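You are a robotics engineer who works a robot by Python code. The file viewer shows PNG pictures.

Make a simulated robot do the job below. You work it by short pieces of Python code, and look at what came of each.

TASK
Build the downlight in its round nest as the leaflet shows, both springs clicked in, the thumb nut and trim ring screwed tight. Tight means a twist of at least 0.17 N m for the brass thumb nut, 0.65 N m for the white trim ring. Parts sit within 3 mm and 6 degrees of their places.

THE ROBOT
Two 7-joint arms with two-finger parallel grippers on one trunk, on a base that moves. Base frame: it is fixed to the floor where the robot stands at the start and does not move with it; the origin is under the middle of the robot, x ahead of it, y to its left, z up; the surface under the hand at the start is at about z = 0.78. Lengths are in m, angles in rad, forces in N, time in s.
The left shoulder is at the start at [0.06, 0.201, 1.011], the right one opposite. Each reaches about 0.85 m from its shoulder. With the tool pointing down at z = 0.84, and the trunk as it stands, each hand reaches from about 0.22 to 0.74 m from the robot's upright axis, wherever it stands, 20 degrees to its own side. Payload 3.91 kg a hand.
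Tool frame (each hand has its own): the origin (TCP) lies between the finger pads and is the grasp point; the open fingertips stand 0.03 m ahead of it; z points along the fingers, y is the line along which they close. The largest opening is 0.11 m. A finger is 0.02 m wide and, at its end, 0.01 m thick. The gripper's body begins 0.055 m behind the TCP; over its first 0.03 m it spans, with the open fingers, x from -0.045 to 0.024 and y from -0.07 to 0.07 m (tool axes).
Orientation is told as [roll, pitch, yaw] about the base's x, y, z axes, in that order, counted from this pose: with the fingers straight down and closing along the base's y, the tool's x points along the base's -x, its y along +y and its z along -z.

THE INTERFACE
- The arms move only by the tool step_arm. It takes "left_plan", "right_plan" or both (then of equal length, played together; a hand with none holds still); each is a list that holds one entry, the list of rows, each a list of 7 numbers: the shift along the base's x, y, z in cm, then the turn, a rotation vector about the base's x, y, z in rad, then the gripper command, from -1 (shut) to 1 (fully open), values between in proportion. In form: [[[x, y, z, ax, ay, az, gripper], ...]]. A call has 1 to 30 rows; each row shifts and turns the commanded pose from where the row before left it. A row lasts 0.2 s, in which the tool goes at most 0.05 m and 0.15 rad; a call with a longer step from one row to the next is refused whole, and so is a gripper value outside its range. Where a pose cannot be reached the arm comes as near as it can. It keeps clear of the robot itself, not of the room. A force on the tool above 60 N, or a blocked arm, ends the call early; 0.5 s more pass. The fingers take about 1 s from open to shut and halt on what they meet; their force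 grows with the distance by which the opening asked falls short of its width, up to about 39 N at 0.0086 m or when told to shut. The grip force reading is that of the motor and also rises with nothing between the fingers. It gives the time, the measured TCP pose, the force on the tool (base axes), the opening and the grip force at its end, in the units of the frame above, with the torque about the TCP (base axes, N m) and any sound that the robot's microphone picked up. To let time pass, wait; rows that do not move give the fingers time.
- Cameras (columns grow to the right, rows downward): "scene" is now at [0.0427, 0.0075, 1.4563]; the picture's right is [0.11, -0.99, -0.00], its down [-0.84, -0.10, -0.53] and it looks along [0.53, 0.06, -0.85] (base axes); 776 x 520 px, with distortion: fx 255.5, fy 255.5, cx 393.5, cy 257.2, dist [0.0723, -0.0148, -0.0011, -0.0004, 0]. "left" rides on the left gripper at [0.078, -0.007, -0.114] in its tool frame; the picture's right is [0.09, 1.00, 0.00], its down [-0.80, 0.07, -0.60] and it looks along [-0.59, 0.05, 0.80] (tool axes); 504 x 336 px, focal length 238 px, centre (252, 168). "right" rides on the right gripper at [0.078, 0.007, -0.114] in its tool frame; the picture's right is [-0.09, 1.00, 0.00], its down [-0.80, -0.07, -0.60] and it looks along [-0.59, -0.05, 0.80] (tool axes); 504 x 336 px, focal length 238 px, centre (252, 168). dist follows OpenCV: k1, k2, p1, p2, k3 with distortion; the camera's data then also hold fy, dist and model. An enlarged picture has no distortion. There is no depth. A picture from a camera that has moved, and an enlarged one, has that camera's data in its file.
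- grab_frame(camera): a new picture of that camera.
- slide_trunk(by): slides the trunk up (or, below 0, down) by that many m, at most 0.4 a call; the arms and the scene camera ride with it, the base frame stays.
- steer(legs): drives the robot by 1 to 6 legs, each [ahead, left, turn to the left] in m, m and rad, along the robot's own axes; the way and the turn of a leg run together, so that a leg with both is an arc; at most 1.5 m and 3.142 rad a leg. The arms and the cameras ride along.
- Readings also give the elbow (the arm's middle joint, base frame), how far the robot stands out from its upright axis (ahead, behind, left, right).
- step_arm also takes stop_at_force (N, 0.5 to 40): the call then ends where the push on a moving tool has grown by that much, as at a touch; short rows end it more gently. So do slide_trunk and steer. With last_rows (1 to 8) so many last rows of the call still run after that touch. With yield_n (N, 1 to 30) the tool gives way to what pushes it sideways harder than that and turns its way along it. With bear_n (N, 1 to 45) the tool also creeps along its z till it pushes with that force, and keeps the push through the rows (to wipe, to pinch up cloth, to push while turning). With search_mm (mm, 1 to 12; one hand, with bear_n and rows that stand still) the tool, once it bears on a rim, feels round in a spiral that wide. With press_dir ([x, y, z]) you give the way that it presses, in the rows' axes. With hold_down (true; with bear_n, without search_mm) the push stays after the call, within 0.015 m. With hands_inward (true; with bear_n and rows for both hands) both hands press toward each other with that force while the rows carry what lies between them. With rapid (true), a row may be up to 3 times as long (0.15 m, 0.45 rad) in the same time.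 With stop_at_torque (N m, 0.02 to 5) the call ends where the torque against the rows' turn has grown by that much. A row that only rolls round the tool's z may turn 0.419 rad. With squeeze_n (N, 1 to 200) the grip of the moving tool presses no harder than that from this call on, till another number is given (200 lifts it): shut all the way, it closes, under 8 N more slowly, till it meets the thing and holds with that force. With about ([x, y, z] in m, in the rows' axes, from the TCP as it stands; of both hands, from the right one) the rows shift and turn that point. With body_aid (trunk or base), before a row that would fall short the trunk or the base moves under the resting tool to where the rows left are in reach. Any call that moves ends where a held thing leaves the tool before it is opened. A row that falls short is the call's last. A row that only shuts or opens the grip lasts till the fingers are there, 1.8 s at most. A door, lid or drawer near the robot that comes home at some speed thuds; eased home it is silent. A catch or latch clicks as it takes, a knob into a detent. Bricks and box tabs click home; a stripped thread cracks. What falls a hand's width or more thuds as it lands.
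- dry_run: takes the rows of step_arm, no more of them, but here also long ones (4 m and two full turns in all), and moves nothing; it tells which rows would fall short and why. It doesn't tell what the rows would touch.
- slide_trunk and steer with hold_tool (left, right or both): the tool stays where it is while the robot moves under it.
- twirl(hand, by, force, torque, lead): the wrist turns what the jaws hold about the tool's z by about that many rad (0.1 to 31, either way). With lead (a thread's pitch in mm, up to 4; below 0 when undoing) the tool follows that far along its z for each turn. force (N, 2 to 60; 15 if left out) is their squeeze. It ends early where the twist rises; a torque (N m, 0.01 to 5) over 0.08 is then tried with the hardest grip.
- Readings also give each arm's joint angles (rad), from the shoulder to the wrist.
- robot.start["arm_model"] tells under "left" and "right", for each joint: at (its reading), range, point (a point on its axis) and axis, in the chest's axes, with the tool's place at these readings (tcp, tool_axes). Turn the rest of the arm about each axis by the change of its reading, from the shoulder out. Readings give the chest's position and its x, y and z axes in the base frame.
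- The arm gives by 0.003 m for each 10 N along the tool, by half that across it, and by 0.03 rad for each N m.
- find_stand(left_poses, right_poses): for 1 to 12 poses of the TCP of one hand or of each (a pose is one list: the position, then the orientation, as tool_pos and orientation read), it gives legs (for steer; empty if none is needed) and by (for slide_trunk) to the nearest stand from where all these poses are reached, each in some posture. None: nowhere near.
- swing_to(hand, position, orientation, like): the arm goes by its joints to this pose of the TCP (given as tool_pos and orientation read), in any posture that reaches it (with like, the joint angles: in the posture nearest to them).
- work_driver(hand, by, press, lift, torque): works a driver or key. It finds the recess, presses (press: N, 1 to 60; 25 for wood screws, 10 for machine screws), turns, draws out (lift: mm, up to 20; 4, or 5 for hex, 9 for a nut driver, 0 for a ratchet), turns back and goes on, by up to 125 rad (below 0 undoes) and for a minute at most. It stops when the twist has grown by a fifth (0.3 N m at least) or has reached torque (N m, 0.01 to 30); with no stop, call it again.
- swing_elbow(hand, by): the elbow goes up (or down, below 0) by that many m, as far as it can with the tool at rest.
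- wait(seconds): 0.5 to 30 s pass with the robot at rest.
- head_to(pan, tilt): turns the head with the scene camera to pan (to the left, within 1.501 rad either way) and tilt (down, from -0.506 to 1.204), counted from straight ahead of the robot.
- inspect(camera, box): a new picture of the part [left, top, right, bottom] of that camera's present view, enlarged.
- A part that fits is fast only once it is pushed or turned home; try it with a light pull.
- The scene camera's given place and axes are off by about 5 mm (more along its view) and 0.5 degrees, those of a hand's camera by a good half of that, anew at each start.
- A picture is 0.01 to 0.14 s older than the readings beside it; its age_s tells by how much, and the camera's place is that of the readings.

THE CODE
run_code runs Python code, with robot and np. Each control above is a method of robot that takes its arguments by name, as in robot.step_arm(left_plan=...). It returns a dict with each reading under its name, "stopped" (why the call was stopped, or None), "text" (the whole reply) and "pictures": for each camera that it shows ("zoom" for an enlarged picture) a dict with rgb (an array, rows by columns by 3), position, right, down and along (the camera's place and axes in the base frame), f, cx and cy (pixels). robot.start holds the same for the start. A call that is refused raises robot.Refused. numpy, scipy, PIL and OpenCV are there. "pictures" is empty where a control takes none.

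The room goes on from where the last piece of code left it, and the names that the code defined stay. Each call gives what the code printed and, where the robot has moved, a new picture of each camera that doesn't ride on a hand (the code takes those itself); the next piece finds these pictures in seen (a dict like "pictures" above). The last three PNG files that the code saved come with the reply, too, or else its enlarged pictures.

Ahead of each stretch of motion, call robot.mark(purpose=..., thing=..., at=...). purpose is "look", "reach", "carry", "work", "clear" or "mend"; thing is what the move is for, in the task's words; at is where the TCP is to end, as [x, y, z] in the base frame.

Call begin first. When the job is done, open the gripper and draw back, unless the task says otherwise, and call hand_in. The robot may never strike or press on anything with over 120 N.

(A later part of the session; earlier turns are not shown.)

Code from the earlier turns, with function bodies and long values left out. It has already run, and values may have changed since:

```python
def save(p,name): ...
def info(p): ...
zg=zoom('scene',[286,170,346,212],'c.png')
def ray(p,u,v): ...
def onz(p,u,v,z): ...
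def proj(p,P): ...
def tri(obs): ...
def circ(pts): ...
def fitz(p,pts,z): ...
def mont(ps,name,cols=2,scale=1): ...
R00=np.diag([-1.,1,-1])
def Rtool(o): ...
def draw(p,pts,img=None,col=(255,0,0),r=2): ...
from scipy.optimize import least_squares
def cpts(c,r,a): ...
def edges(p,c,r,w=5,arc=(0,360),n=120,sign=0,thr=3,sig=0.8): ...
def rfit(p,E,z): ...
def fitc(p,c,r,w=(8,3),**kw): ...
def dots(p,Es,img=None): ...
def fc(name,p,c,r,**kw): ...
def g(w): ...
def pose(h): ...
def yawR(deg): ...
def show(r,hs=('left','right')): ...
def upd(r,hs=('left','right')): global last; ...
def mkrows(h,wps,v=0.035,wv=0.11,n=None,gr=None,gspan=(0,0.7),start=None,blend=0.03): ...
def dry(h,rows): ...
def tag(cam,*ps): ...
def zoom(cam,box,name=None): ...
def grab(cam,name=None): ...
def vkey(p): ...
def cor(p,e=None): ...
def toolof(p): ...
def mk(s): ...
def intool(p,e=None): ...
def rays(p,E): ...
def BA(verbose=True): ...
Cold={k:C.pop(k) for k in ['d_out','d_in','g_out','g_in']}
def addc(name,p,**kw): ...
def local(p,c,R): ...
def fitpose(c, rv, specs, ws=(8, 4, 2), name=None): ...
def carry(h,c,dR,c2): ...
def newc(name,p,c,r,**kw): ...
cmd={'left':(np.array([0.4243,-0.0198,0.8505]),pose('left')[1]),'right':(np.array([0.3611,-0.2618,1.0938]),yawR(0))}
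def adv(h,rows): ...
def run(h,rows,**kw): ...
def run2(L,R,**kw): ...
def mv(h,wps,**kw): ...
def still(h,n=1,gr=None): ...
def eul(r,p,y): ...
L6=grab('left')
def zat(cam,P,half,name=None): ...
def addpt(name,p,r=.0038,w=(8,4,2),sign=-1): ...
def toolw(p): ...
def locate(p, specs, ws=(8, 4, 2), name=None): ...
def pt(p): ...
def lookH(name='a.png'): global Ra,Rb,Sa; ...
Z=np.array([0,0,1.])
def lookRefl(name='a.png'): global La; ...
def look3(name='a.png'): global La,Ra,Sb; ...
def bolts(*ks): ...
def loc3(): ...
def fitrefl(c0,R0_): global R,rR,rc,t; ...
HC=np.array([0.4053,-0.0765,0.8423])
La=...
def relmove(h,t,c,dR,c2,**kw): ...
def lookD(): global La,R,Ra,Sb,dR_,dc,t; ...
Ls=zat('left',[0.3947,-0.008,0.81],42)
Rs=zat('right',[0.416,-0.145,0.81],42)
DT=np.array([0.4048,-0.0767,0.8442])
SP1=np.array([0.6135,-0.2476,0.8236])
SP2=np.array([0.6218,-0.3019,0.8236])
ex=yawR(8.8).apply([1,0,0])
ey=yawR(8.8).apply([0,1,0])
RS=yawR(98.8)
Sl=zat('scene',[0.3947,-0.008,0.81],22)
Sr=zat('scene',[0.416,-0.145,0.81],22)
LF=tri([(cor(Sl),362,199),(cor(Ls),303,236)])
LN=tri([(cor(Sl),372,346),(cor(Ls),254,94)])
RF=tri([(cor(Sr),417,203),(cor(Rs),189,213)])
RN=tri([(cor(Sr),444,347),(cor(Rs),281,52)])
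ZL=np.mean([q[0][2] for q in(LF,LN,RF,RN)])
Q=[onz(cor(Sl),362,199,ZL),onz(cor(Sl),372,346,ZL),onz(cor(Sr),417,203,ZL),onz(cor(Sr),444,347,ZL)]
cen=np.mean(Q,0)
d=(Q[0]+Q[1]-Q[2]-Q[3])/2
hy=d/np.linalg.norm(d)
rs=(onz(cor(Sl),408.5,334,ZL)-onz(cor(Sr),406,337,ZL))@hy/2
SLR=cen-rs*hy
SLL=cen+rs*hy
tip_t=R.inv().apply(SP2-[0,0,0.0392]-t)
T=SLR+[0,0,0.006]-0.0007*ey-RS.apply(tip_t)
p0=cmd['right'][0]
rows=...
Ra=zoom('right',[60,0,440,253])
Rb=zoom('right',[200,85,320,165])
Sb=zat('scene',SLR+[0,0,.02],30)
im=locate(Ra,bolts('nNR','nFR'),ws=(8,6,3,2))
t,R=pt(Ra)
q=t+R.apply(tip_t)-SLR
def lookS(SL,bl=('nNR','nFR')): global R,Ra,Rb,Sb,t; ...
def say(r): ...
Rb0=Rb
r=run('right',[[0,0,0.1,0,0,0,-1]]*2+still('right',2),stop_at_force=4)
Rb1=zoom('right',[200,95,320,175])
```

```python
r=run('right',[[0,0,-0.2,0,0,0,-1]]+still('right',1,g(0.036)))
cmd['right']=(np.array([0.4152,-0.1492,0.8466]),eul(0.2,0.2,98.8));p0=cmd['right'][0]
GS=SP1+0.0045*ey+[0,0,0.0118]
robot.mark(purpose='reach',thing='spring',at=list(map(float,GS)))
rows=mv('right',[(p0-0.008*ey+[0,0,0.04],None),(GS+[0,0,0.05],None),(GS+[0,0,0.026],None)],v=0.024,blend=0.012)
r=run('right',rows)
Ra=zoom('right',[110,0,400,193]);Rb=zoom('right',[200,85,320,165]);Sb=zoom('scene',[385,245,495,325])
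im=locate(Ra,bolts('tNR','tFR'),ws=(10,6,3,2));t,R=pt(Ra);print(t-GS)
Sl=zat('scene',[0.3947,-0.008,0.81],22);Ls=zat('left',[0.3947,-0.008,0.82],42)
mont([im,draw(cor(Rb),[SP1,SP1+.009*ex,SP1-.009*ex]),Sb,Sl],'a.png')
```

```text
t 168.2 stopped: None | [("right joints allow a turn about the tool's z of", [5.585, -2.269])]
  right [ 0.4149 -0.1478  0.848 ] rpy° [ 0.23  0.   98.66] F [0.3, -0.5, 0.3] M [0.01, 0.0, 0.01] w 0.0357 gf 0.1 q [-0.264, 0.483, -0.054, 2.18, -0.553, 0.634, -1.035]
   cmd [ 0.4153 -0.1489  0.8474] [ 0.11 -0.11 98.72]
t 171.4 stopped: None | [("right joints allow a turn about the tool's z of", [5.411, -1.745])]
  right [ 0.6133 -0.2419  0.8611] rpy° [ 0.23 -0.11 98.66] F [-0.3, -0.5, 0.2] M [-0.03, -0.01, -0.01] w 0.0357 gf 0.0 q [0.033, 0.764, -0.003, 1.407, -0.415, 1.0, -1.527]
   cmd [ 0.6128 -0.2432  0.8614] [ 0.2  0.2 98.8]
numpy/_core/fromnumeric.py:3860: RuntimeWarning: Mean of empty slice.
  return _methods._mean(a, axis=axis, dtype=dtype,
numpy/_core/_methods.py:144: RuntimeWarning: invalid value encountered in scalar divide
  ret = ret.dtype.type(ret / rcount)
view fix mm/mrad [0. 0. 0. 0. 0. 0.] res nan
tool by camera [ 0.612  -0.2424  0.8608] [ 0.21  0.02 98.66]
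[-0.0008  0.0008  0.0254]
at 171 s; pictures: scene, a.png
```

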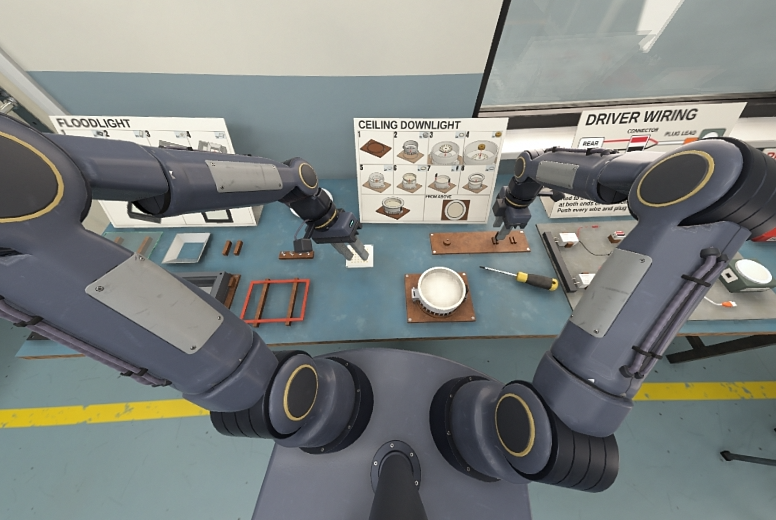

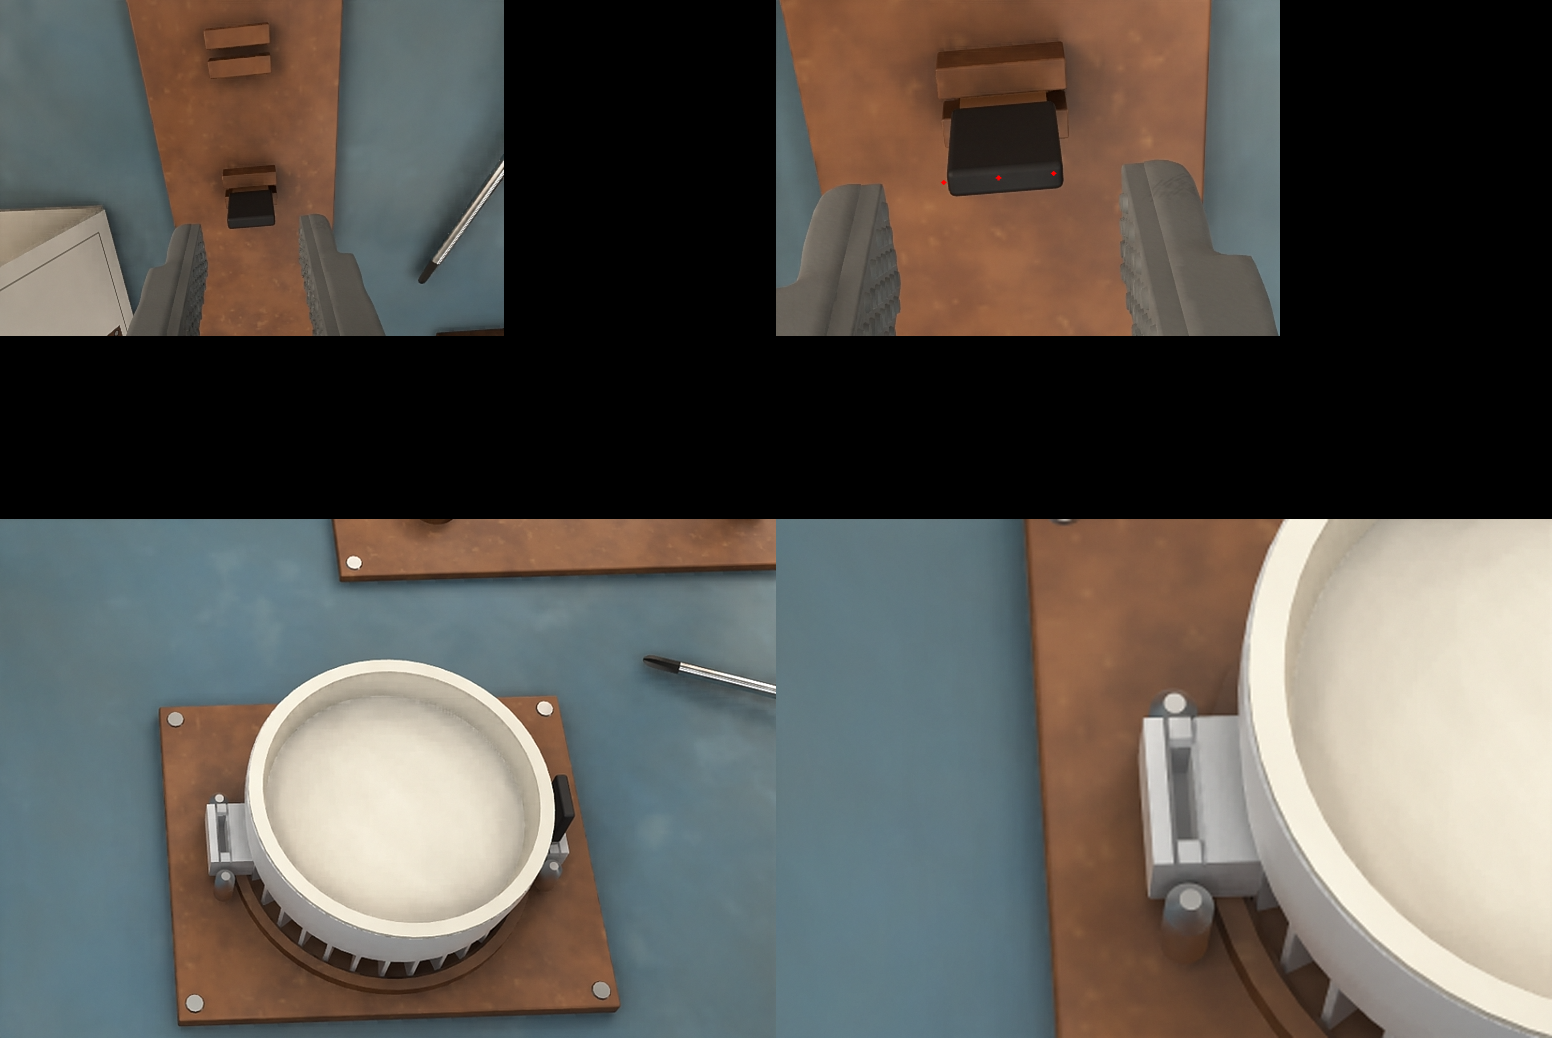

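```python
locate(Sb,bolts('nNL','nNR','nFL','nFR'),ws=(5,3,2))
c=fitc(cor(Sb),DT,.0548,sign=1,w=(4,2));print('dish',c[:2]);DT=c[0]
SLL=(onz(cor(Sl),1180-776,728-519,ZL)+onz(cor(Sl),1190-776,852.5-519,ZL))/2;print(SLL)
s=onz(cor(Rb),229.5,179,SP1[2]);t=t+SP1-s;print(t-GS)
d=GS-t+np.array([0.0003,-0.0002,0.0003])
r=run('right',mv('right',[(cmd['right'][0]+d,eul(0,0.2,98.8))],v=0.012))
Rb1=zoom('right',[200,105,320,185])
r=run('right',still('right',1,-1))
Rb=zoom('right',[200,105,320,185]);t,R=pt(Rb)
mont([draw(cor(p),[SP1,SP1+.009*ex,SP1-.009*ex],r=1) for p in(Rb1,Rb)],'a.png')
```

```text
view fix mm/mrad [ 0.3  0.   0.4  0.  -0.2 -0.2] res 0.11
dish (array([ 0.4049, -0.0773,  0.8442]), np.float64(0.054930573081103176))
[ 0.3946 -0.0099  0.8087]
[0.0004 0.0006 0.0254]
t 172.7 stopped: None | [("right joints allow a turn about the tool's z of", [5.411, -1.745])]
  right [ 0.6117 -0.2428  0.8383] rpy° [-0.17  0.06 98.78] F [-0.5, -0.1, 0.2] M [0.0, 0.01, -0.02] w 0.0357 gf 0.0 q [0.049, 0.799, -0.012, 1.426, -0.426, 0.935, -1.522]
   cmd [ 0.6127 -0.2439  0.8363] [-0.   0.2 98.8]
t 173.5 stopped: None | [('left_mean force', [-0.05, 0.27, -0.07]), ('right_mean force', [-0.21, 0.24, 0.02]), ("right joints allow a turn about the tool's z of", [5.411, -1.745])]
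  right [ 0.6116 -0.243   0.8385] rpy° [-0.11  0.06 98.78] F [0.3, 0.0, -0.2] M [0.0, 0.01, 0.03] w 0.0176 gf 39.3 q [0.049, 0.799, -0.01, 1.424, -0.426, 0.937, -1.524]
   cmd [ 0.6127 -0.2439  0.8363] [-0.   0.2 98.8]
tool by camera [ 0.6113 -0.2453  0.8367] [-0.13  0.05 98.63]
at 174 s; pictures: scene, a.png
```

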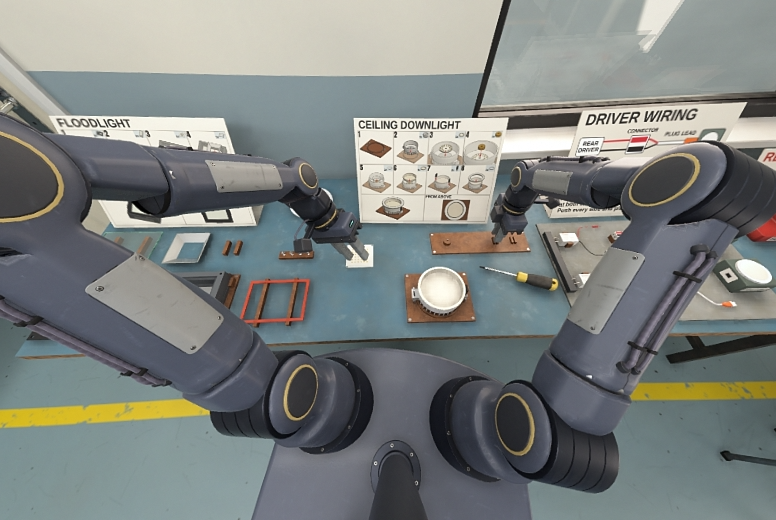

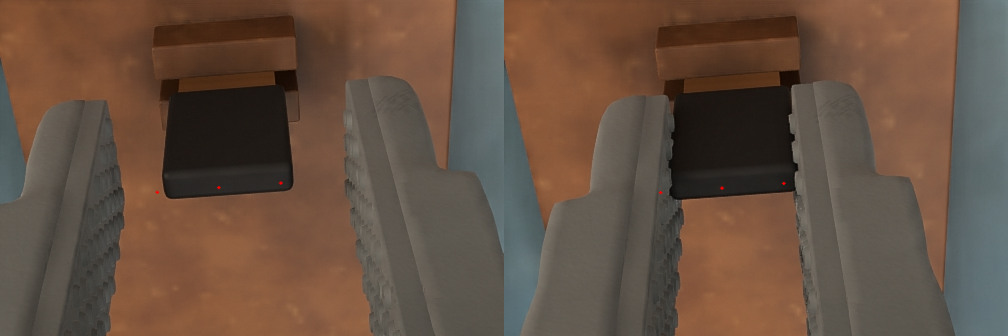

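```python
s=onz(intool(Rb),229,180,0.0133);print('top in tool',s)
tip_t=R00@(s+[0,0,0.0392]);print(tip_t)
T=SLL+[0,0,0.006]+0.0008*ey-RS.apply(tip_t);print(T)
robot.mark(purpose='carry',thing='spring',at=[T[0],T[1],0.85])
p0=cmd['right'][0]
rows=mv('right',[(p0+[0,0,0.045],None),(p0+[-0.025,0.03,0.078],None),(T+0.012*ey+[0.01,0,0.048],None),(T+0.004*ey+[0,0,0.02],None),(T,None)],v=0.022,blend=0.012)
dry('right',rows)
r=run('right',rows)
def lookL():
    global t,R,Ra,La,Ls,Sb,Sl
    Ra=zoom('right',[60,0,440,253]);Sb=zoom('scene',[385,245,495,325]);La=zoom('left',[30,0,270,160]);Ls=zat('left',SLL+[0,0,.012],42);Sl=zat('scene',SLL,22)
    im=locate(Ra,[(DT,.0548,1,(-10,70)),(DT,.0548,1,(130,200))]+bolts('nNL','nFL'),ws=(8,5,3,2));t,R=pt(Ra);q=t+R.apply(tip_t)-SLL;print('tip-slot along,across,z',q@ex*1e3,q@ey*1e3,q[2]*1e3)
    locate(La,bolts('nFL')+[(DT,.0548,1,(-90,20))],ws=(6,3,2))
    mont([im,draw(cor(Ls),[SLL+.011*ex,SLL-.011*ex]+[t+R.apply(tip_t+[0,s*.008,0]) for s in(-1,1)],r=1),Sl],'a.png');return q
q=lookL()
```

```text
top in tool [ 0.0035 -0.      0.0133]
[-0.0035 -0.     -0.0525]
[ 0.3939 -0.0056  0.8672]
every row is in reach
t 178.3 stopped: None | [("right joints allow a turn about the tool's z of", [5.061, -2.793])]
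  right [ 0.3958 -0.0044  0.8693] rpy° [-0.11  0.06 98.78] F [0.9, -0.3, -0.2] M [0.01, -0.01, 0.01] w 0.0176 gf 39.0 q [-0.606, 0.637, 0.051, 2.037, -0.466, 0.74, -0.684]
   cmd [ 0.3939 -0.0056  0.8672] [-0.   0.2 98.8]
view fix mm/mrad [-0.2  0.3 -0.2 -2.7  1.3 -0.7] res 0.11
tool by camera [ 0.3955 -0.0059  0.8687] [-0.09 -0.13 98.7 ]
tip-slot along,across,z 1.5606678610273985 0.395934057309065 7.452201329240293
view fix mm/mrad [ 0.2  0.2  0.2 -0.1  0.2  0.1] res 0.01
at 178 s; pictures: scene, a.png
```

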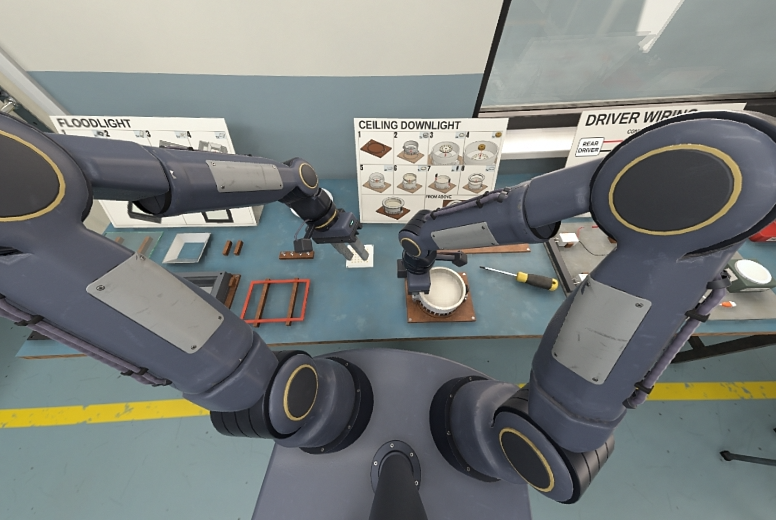

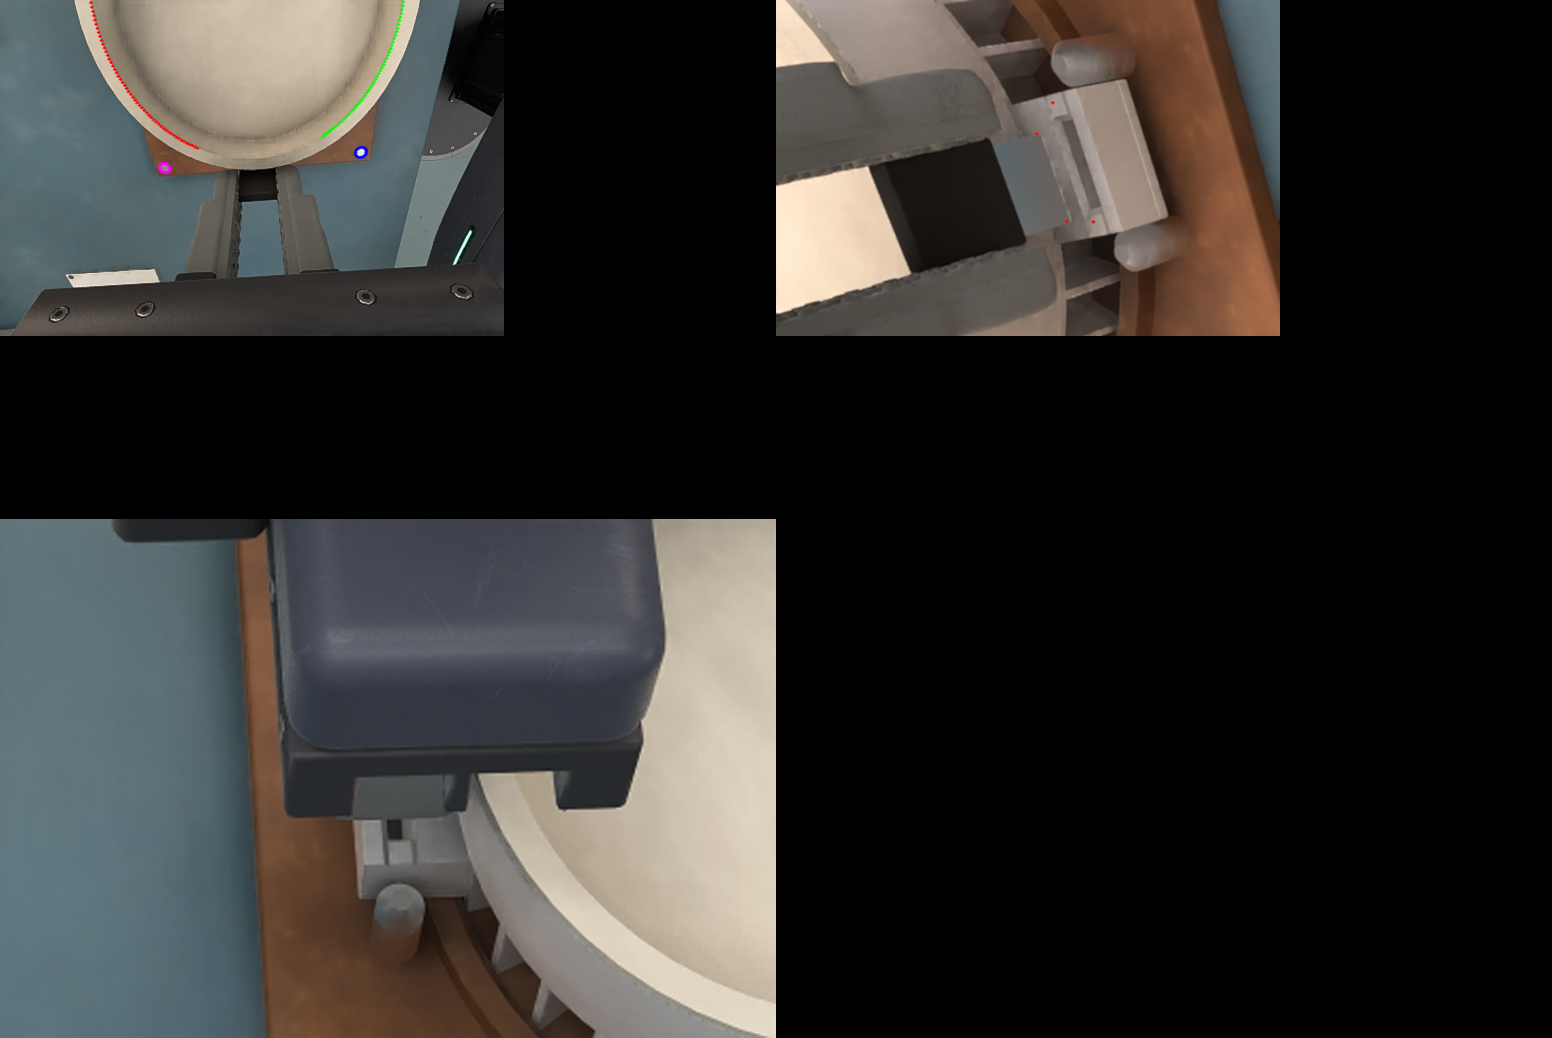

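```python
robot.mark(purpose='work',thing='spring',at=[0.394,-0.0064,0.8488])
d=(-0.0012*ex-0.0001*ey)*100
r=run('right',[[d[0],d[1],-0.3,0,0,0,-1],[0,0,-0.3,0,0,0,-1]],stop_at_force=4)
q=lookL()
if abs(q@ex)<0.0008 and abs(q@ey)<0.0008 and not r['stopped']:
    r=run('right',[[0,0,-0.2,0,0,0,-1]]*9,stop_at_force=6.5);say(r)
    q=lookL()
```

```text
t 179.0 stopped: None | [("right joints allow a turn about the tool's z of", [5.061, -2.793])]
  right [ 0.3923 -0.0035  0.8645] rpy° [-0.11  0.06 98.84] F [0.3, -0.6, -0.4] M [0.01, 0.0, -0.01] w 0.0176 gf 38.6 q [-0.611, 0.649, 0.045, 2.044, -0.473, 0.719, -0.674]
   cmd [ 0.3927 -0.0059  0.8612] [-0.   0.2 98.8]
view fix mm/mrad [ 0.4 -0.3 -0.8 -2.7  0.9 -0. ] res 0.1
tool by camera [ 0.3938 -0.0051  0.863 ] [-0.09 -0.1  98.75]
tip-slot along,across,z 0.018038588840486078 1.3819830123500283 1.738448957212202
view fix mm/mrad [-0.1 -0.   1.2 -0.1  0.4  0.3] res 0.05
at 179 s; pictures: scene, a.png
```

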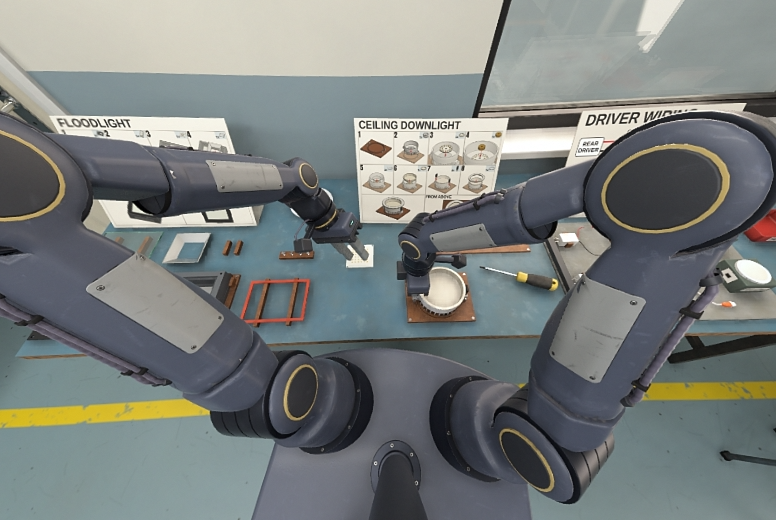

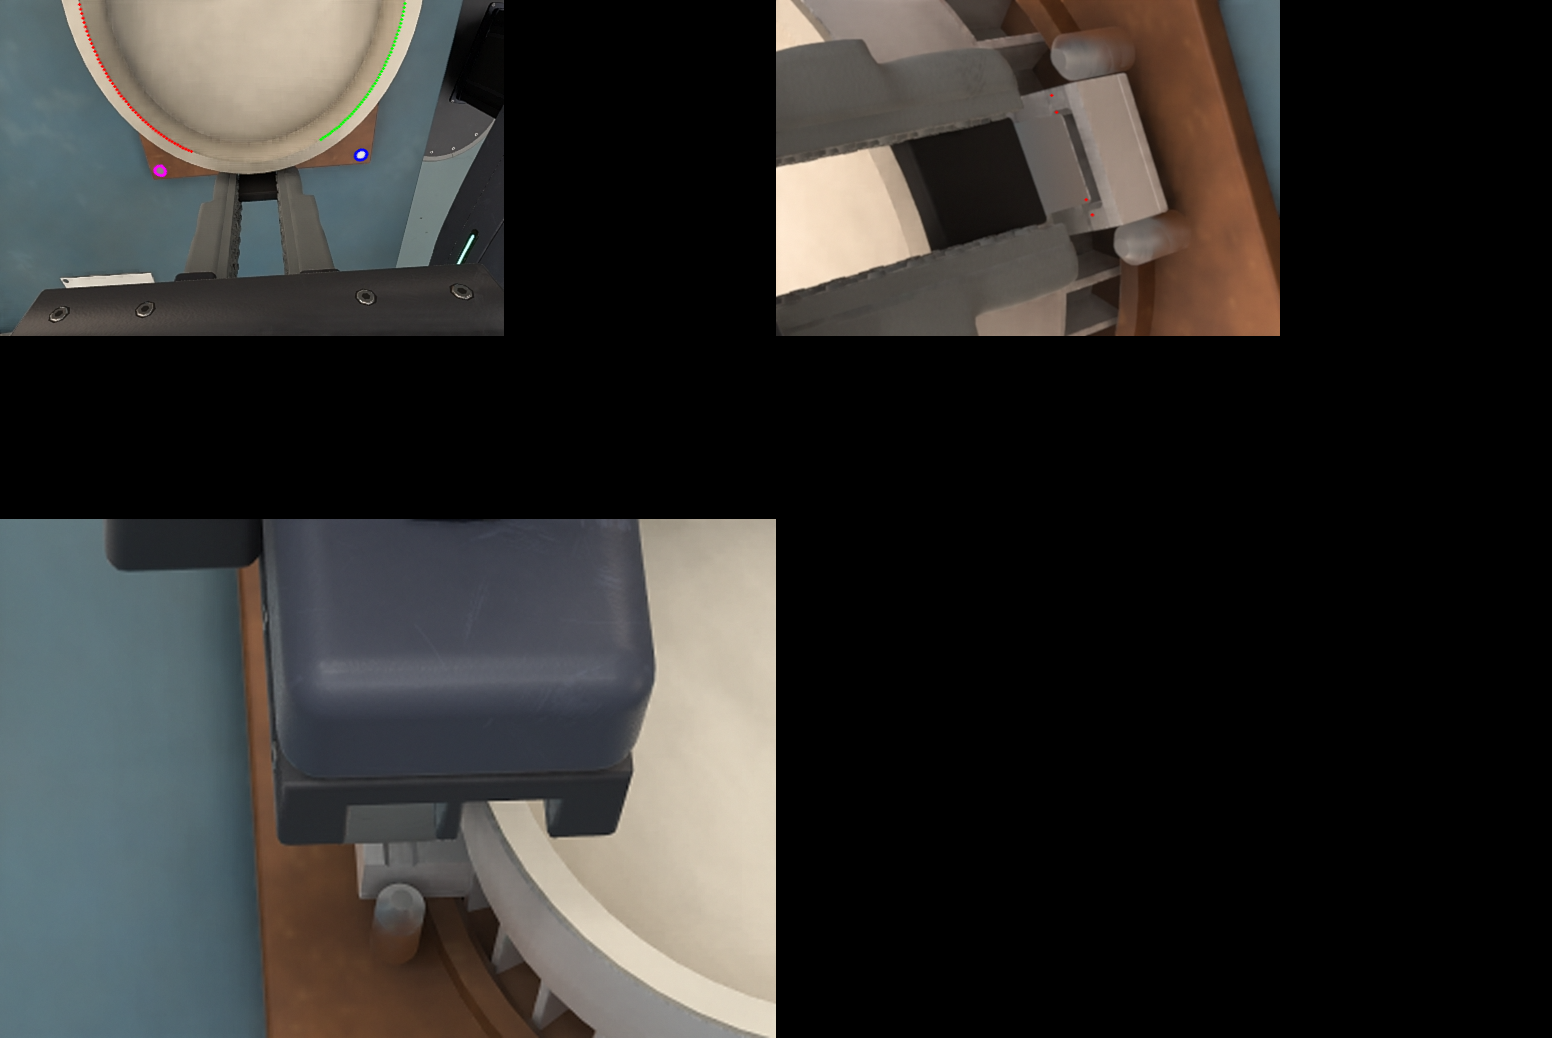

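```python
d=(-0.0008*ey)*100
r=run('right',[[d[0],d[1],-0.08,0,0,0,-1]]+[[0,0,-0.2,0,0,0,-1]]*9,stop_at_force=6.5);say(r)
q=lookL()
```

```text
t 181.4 stopped: stopped in row 9 (right hand): the force on the tool changed by as much as was asked; the commanded pose now lies on the row's line, as far along as the tool got | [("right joints allow a turn about the tool's z of", [5.061, -2.793]), ('heard', 'snap'), ('stopped in row 9 (right hand)', "the force on the tool changed by as much as was asked; the commanded pose now lies on the row's line, as far along as the tool got")]
  right [ 0.3925 -0.005   0.8495] rpy° [-0.17 -0.06 98.78] F [0.3, 0.4, -0.8] M [0.02, 0.0, -0.02] w 0.0176 gf 39.1 q [-0.607, 0.682, 0.03, 2.056, -0.494, 0.672, -0.66]
   cmd [ 0.3925 -0.005   0.8495] [-0.17 -0.06 98.78]
['heard: snap', "stopped in row 9 (right hand): the force on the tool changed by as much as was asked; the commanded pose now lies on the row's line, as far along as the tool got"]
view fix mm/mrad [-0.2 -0.6 -0.1 -2.6  0.9 -0.1] res 0.09
tool by camera [ 0.3937 -0.0065  0.8489] [-0.07 -0.23 98.81]
tip-slot along,across,z -0.2776709251350544 0.08302895088262051 -12.33524699591837
view fix mm/mrad [ 0.2  0.2  0.3 -0.1  0.1  0.2] res 0.09
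at 181 s; pictures: scene, a.png
```

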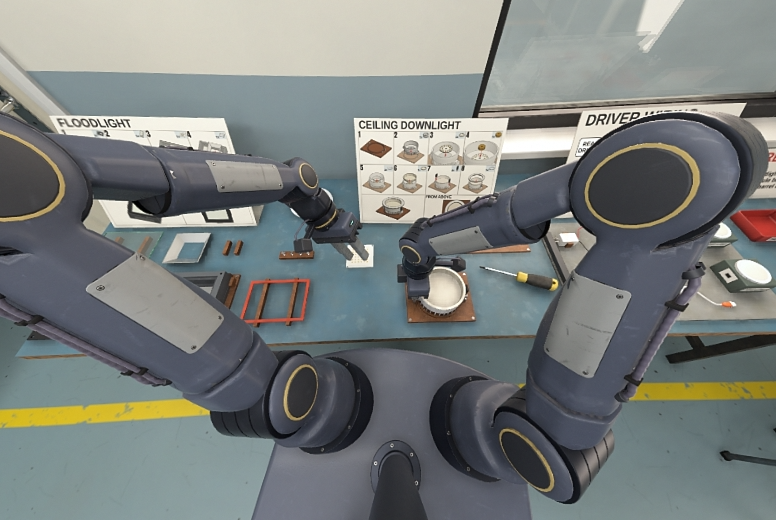

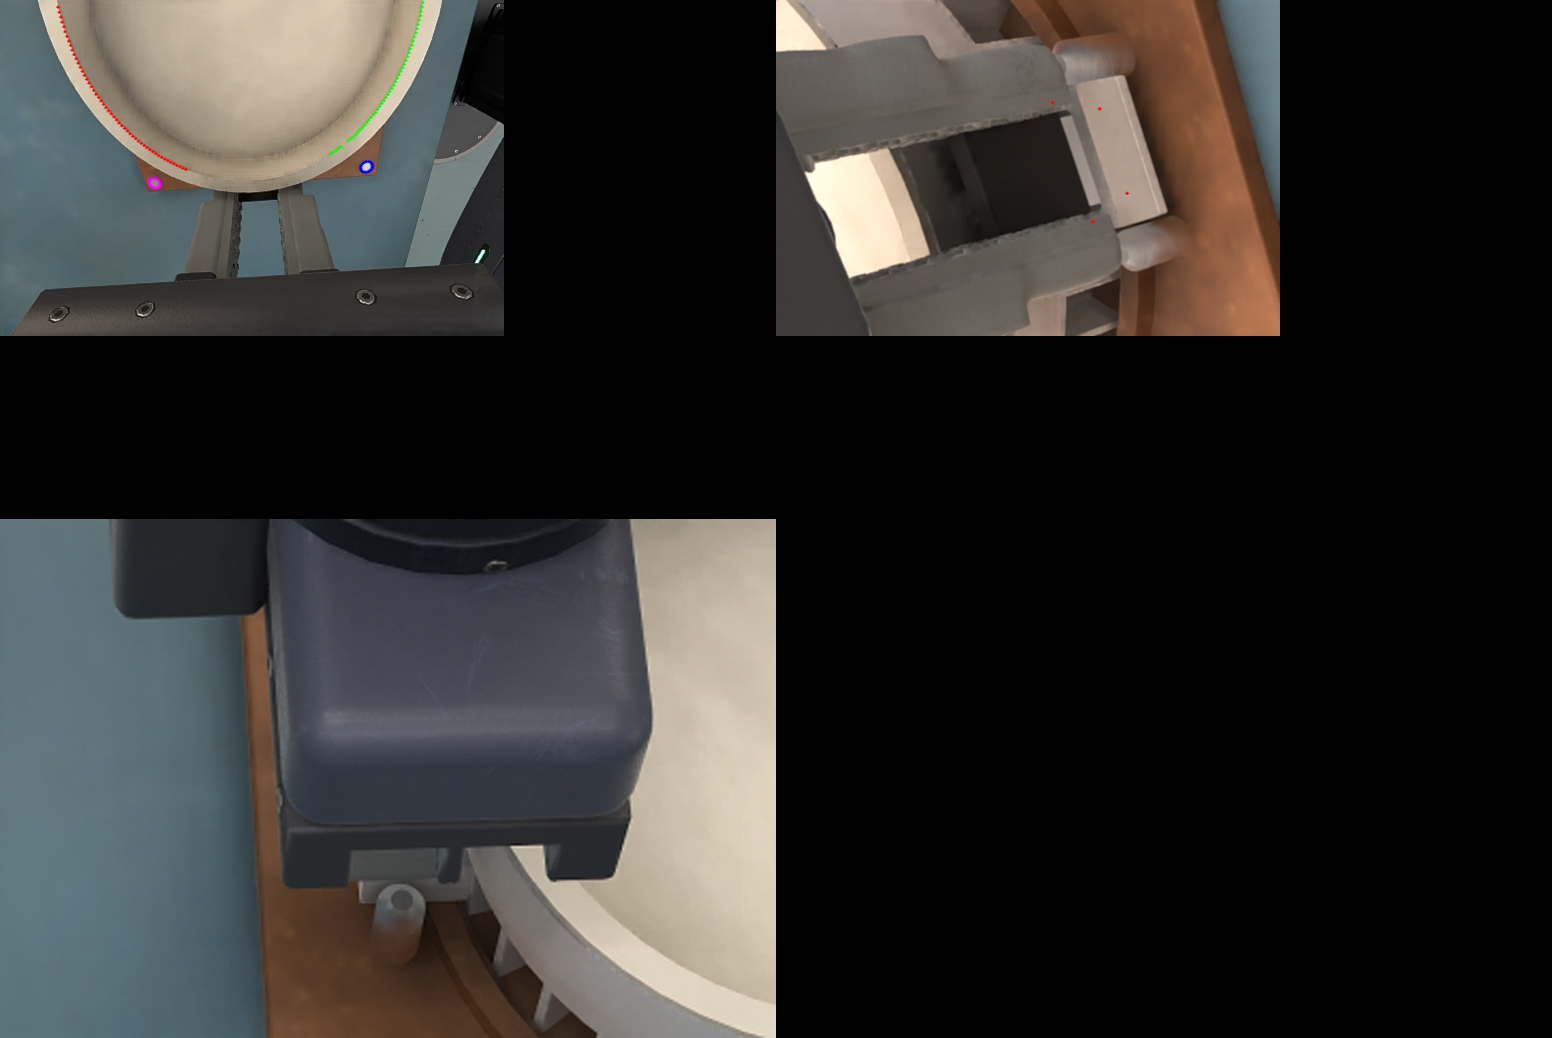

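```python
Ls0=Ls;Ra0=Ra
r=run('right',[[0,0,0.1,0,0,0,-1]]*2+still('right',2),stop_at_force=4);say(r)
Ls1=zat('left',SLL+[0,0,.012],42);Ra1=zoom('right',[60,0,440,253]);mont([Ls0,Ls1,Ra0,Ra1],'a.png')
for z in (.786,.789,.792,.795):
    c0,r0=rfit(cor(Cold['g_in'][0][0]),Cold['g_in'][0][1],z)[:2]
    print(z,c0,r0,fitz(cor(L6),[(455,574-336),(470,556-336),(500,549-336),(468,597-336),(500,605-336)],z)[:2])
```

```text
t 182.3 stopped: None | [('left_mean force', [-0.1, -0.57, 0.13]), ('right_mean force', [0.24, 0.01, -2.05]), ("right joints allow a turn about the tool's z of", [5.061, -2.793])]
  right [ 0.3934 -0.0056  0.8508] rpy° [-0.17 -0.29 98.66] F [1.2, 0.2, -2.5] M [0.11, 0.0, -0.03] w 0.0176 gf 38.3 q [-0.606, 0.679, 0.033, 2.056, -0.492, 0.674, -0.663]
   cmd [ 0.3925 -0.005   0.8515] [-0.17 -0.06 98.78]
[]
0.786 [0.7091 0.3739 0.786 ] 0.05574302288027452 (array([0.7065, 0.3612]), np.float64(0.04820272474888754))
0.789 [0.7061 0.3723 0.789 ] 0.055491115544792705 (array([0.7033, 0.3598]), np.float64(0.047675712749351035))
0.792 [0.7031 0.3706 0.792 ] 0.055239208308357865 (array([0.7001, 0.3584]), np.float64(0.04714870074980536))
0.795 [0.7001 0.369  0.795 ] 0.054987301170810264 (array([0.6968, 0.357 ]), np.float64(0.046621688750260015))
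at 182 s; pictures: scene, a.png
```

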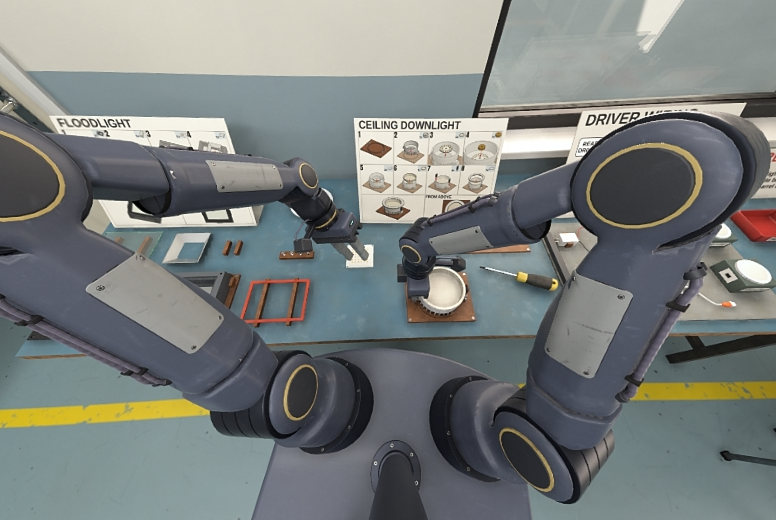

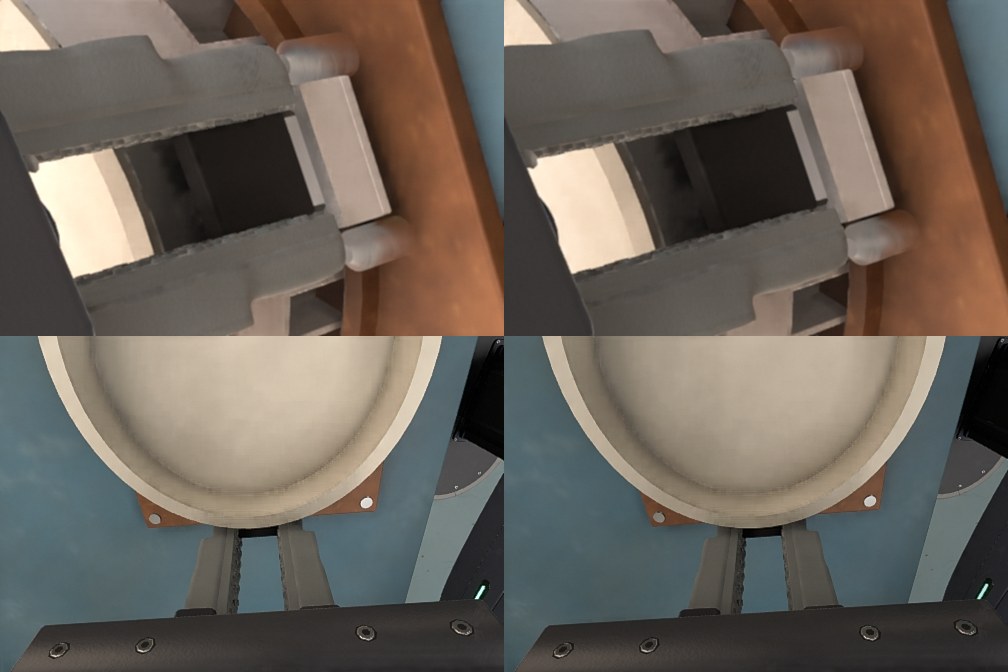

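```python
robot.mark(purpose='clear',thing='spring',at=[0.44,-0.304,0.94])
r=run('right',[[0,0,-0.22,0,0,0,-1]]+still('right',1,g(0.04)))
cmd['right']=(np.array([0.3935,-0.0065,0.8482]),eul(0,0,98.8));p0=cmd['right'][0]
GC=np.array([0.7045,0.3715,0.7905]);yg=95;eg=yawR(yg).apply([0,1,0])
GG=GC+0.0637*eg+[0,0,0.025]
Rr=mv('right',[(p0+0.008*ey+[0,0,0.065],None),([0.44,-0.304,0.94],eul(0,-30,98.8))],v=0.024,blend=0.015,gr=g(0.1),gspan=(0.3,0.9))
L=mv('left',[(GG+[-0.005,-0.005,0.075],yawR(yg)),(GG+[0,0,0.03],None)],v=0.024,wv=0.125,blend=0.02,gr=g(0.04))
dry('right',Rr);dry('left',L+[[0,0,-3,0,0,0,0]])
robot.mark(purpose='reach',thing='white trim ring',at=list(map(float,GG)))
r=run2(L,Rr)
L30=grab('left');L30a=zoom('left',[30,10,330,210]);R30=grab('right');R30a=zoom('right',[160,50,350,177]);Sb=zoom('scene',[385,245,495,325]);S30=zat('scene',GC,40)
mont([L30,L30a,R30,R30a],'a.png');mont([Sb,S30],'b.png')
```

```text
t 183.2 stopped: None | [("right joints allow a turn about the tool's z of", [5.061, -2.793])]
  right [ 0.3911 -0.0055  0.8505] rpy° [-0.06 -0.29 98.66] F [0.1, 0.0, -0.4] M [-0.04, -0.02, 0.0] w 0.04 gf 0.0 q [-0.607, 0.684, 0.031, 2.059, -0.494, 0.668, -0.66]
   cmd [ 0.3925 -0.005   0.8493] [-0.17 -0.06 98.78]
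every row is in reach
every row is in reach
t 188.1 stopped: None | [("left joints allow a turn about the tool's z of", [4.887, -2.094]), ("right joints allow a turn about the tool's z of", [6.109, -0.873])]
  left [0.6408 0.3669 0.8449] rpy° [ 0.   -0.06 94.82] F [-0.5, -0.2, 0.0] M [0.03, 0.02, 0.02] w 0.0395 gf 0.0 q [0.026, 0.892, -0.466, 1.147, 0.028, 1.047, 1.33]
  right [ 0.4385 -0.3009  0.9406] rpy° [ -0.29 -29.85  99.01] F [0.3, -0.8, -0.5] M [0.03, 0.01, 0.01] w 0.0987 gf 0.1 q [0.415, 0.279, -0.016, 1.808, 0.136, 1.192, -2.204]
   cmd [0.641  0.3659 0.8455] [-0. -0. 95.]
   cmd [ 0.44  -0.304  0.94 ] [  0.  -30.   98.8]
at 188 s; pictures: scene, a.png, b.png
```

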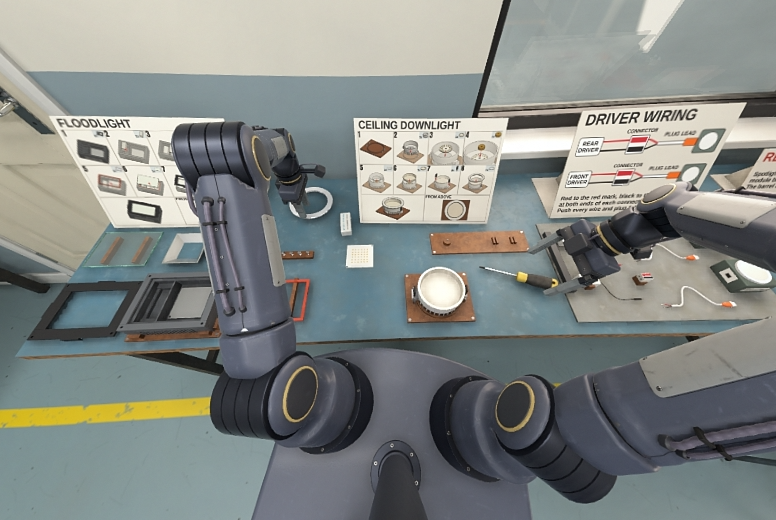

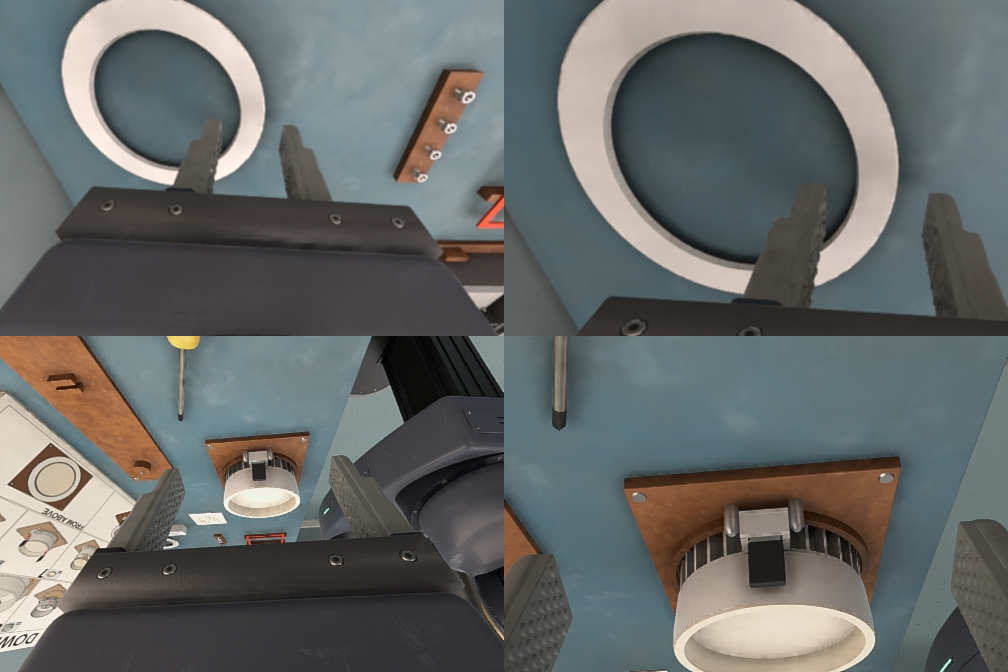

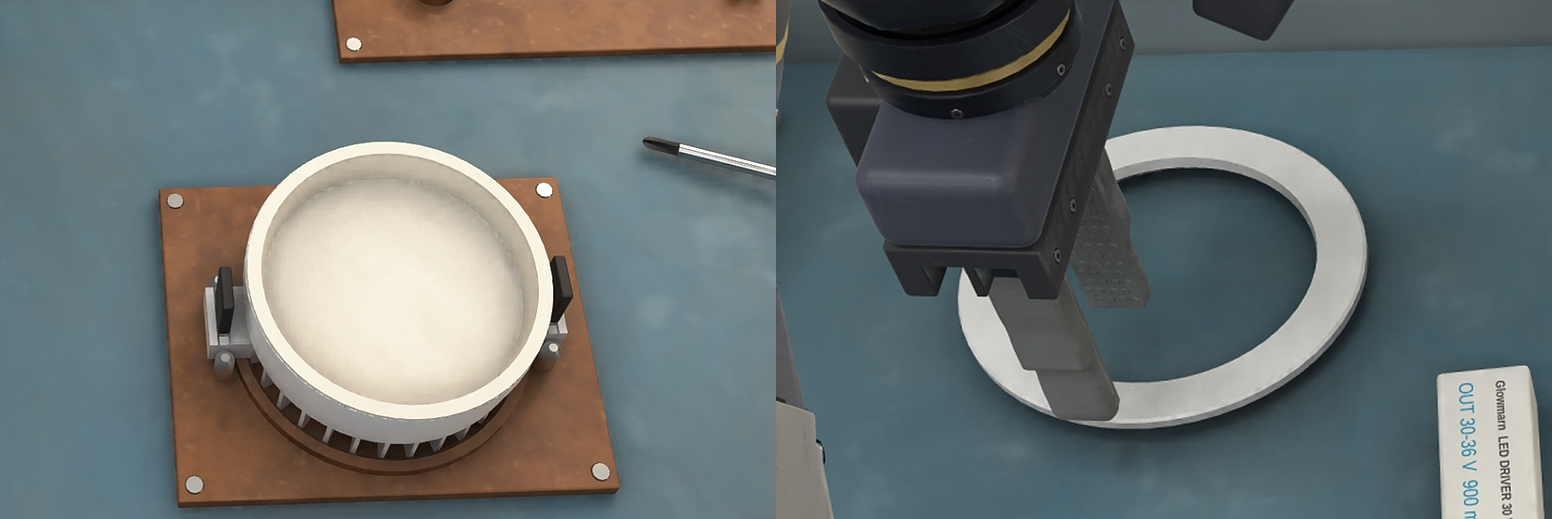

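```python
locate(Sb,bolts('nNL','nNR','nFL','nFR','tNL'),ws=(5,3,2))
c=fitc(cor(Sb),DT,.0548,sign=1,w=(4,2));print('dish',c[:2]);DT=c[0]
# x: cx,cy,ztop,ri,ro,t_in,t_out
x=np.array([*GC,.0553,.0728,.004,.003])
specs=[(L30a,'i',0,1,(175,295)),(L30a,'i',1,1,(-20,70)),(L30a,'o',0,-1,(-45,70)),(L30a,'o',0,-1,(135,185)),
(zg,'i',0,1,(135,285)),(zg,'i',1,1,(-45,0)),(zg,'i',1,1,(60,100)),(zg,'o',0,-1,(-45,105)),(zg,'o',1,-1,(150,270)),
(S30,'i',0,1,(215,290)),(S30,'i',1,1,(-40,50)),(S30,'o',0,-1,(-45,55)),(S30,'o',1,-1,(220,280))]
def geo(x,k,b): return np.array([x[0],x[1],x[2]-b*(x[5] if k=='i' else x[6])]),(x[3] if k=='i' else x[4])
for w in (7,4,2):
    Es=[edges(cor(p),*geo(x,k,b),w=w,sign=sg,arc=arc,n=40) for p,k,b,sg,arc in specs]
    def f(x):
        o=[]
        for (p,k,b,sg,arc),E in zip(specs,Es):
            if len(E)==0: continue
            c,r=geo(x,k,b);q=cor(p);D=rays(q,E);tt=(c[2]-q['position'][2])/D[:,2];Q=q['position']+D*tt[:,None];o.append(np.linalg.norm(Q[:,:2]-c[:2],axis=1)-r)
        return np.concatenate(o)
    s=least_squares(f,x,loss='cauchy',f_scale=.0004);x=s.x;print(x,np.median(np.abs(s.fun)))
ims={}
for (p,*_),E in zip(specs,Es): ims[id(p)]=dots(p,[E],ims.get(id(p)))
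mont(list(ims.values())+[zoom('left',[80,70,200,170])],'a.png')
for z in(x[2],): 
    a=onz(cor(zg),415,108,z);o_,d_=ray(cor(zg),419,122);tt=np.linalg.norm((a-o_)[:2])/np.linalg.norm(d_[:2]);print('inner thickness',z-(o_+tt*d_)[2])
    a=onz(cor(zg),345,427,z);o_,d_=ray(cor(zg),347,435.5);tt=np.linalg.norm((a-o_)[:2])/np.linalg.norm(d_[:2]);print('outer thickness',z-(o_+tt*d_)[2])
```

```text
view fix mm/mrad [ 0.3 -0.1  0.7 -0.3 -0.1 -0.2] res 0.09
dish (array([ 0.4046, -0.0769,  0.8442]), np.float64(0.054912272368551514))
[0.7049 0.3718 0.7889 0.0547 0.0732 0.0033 0.0026] 0.00037785884078439524
[0.705  0.3718 0.7888 0.0547 0.0733 0.0032 0.0025] 0.0003225189410274547
[0.7051 0.3719 0.7886 0.0547 0.0735 0.0031 0.0024] 0.0002972242957166721
inner thickness 0.005362032310350928
outer thickness 0.003270258853016572
at 188 s; pictures: a.png
```

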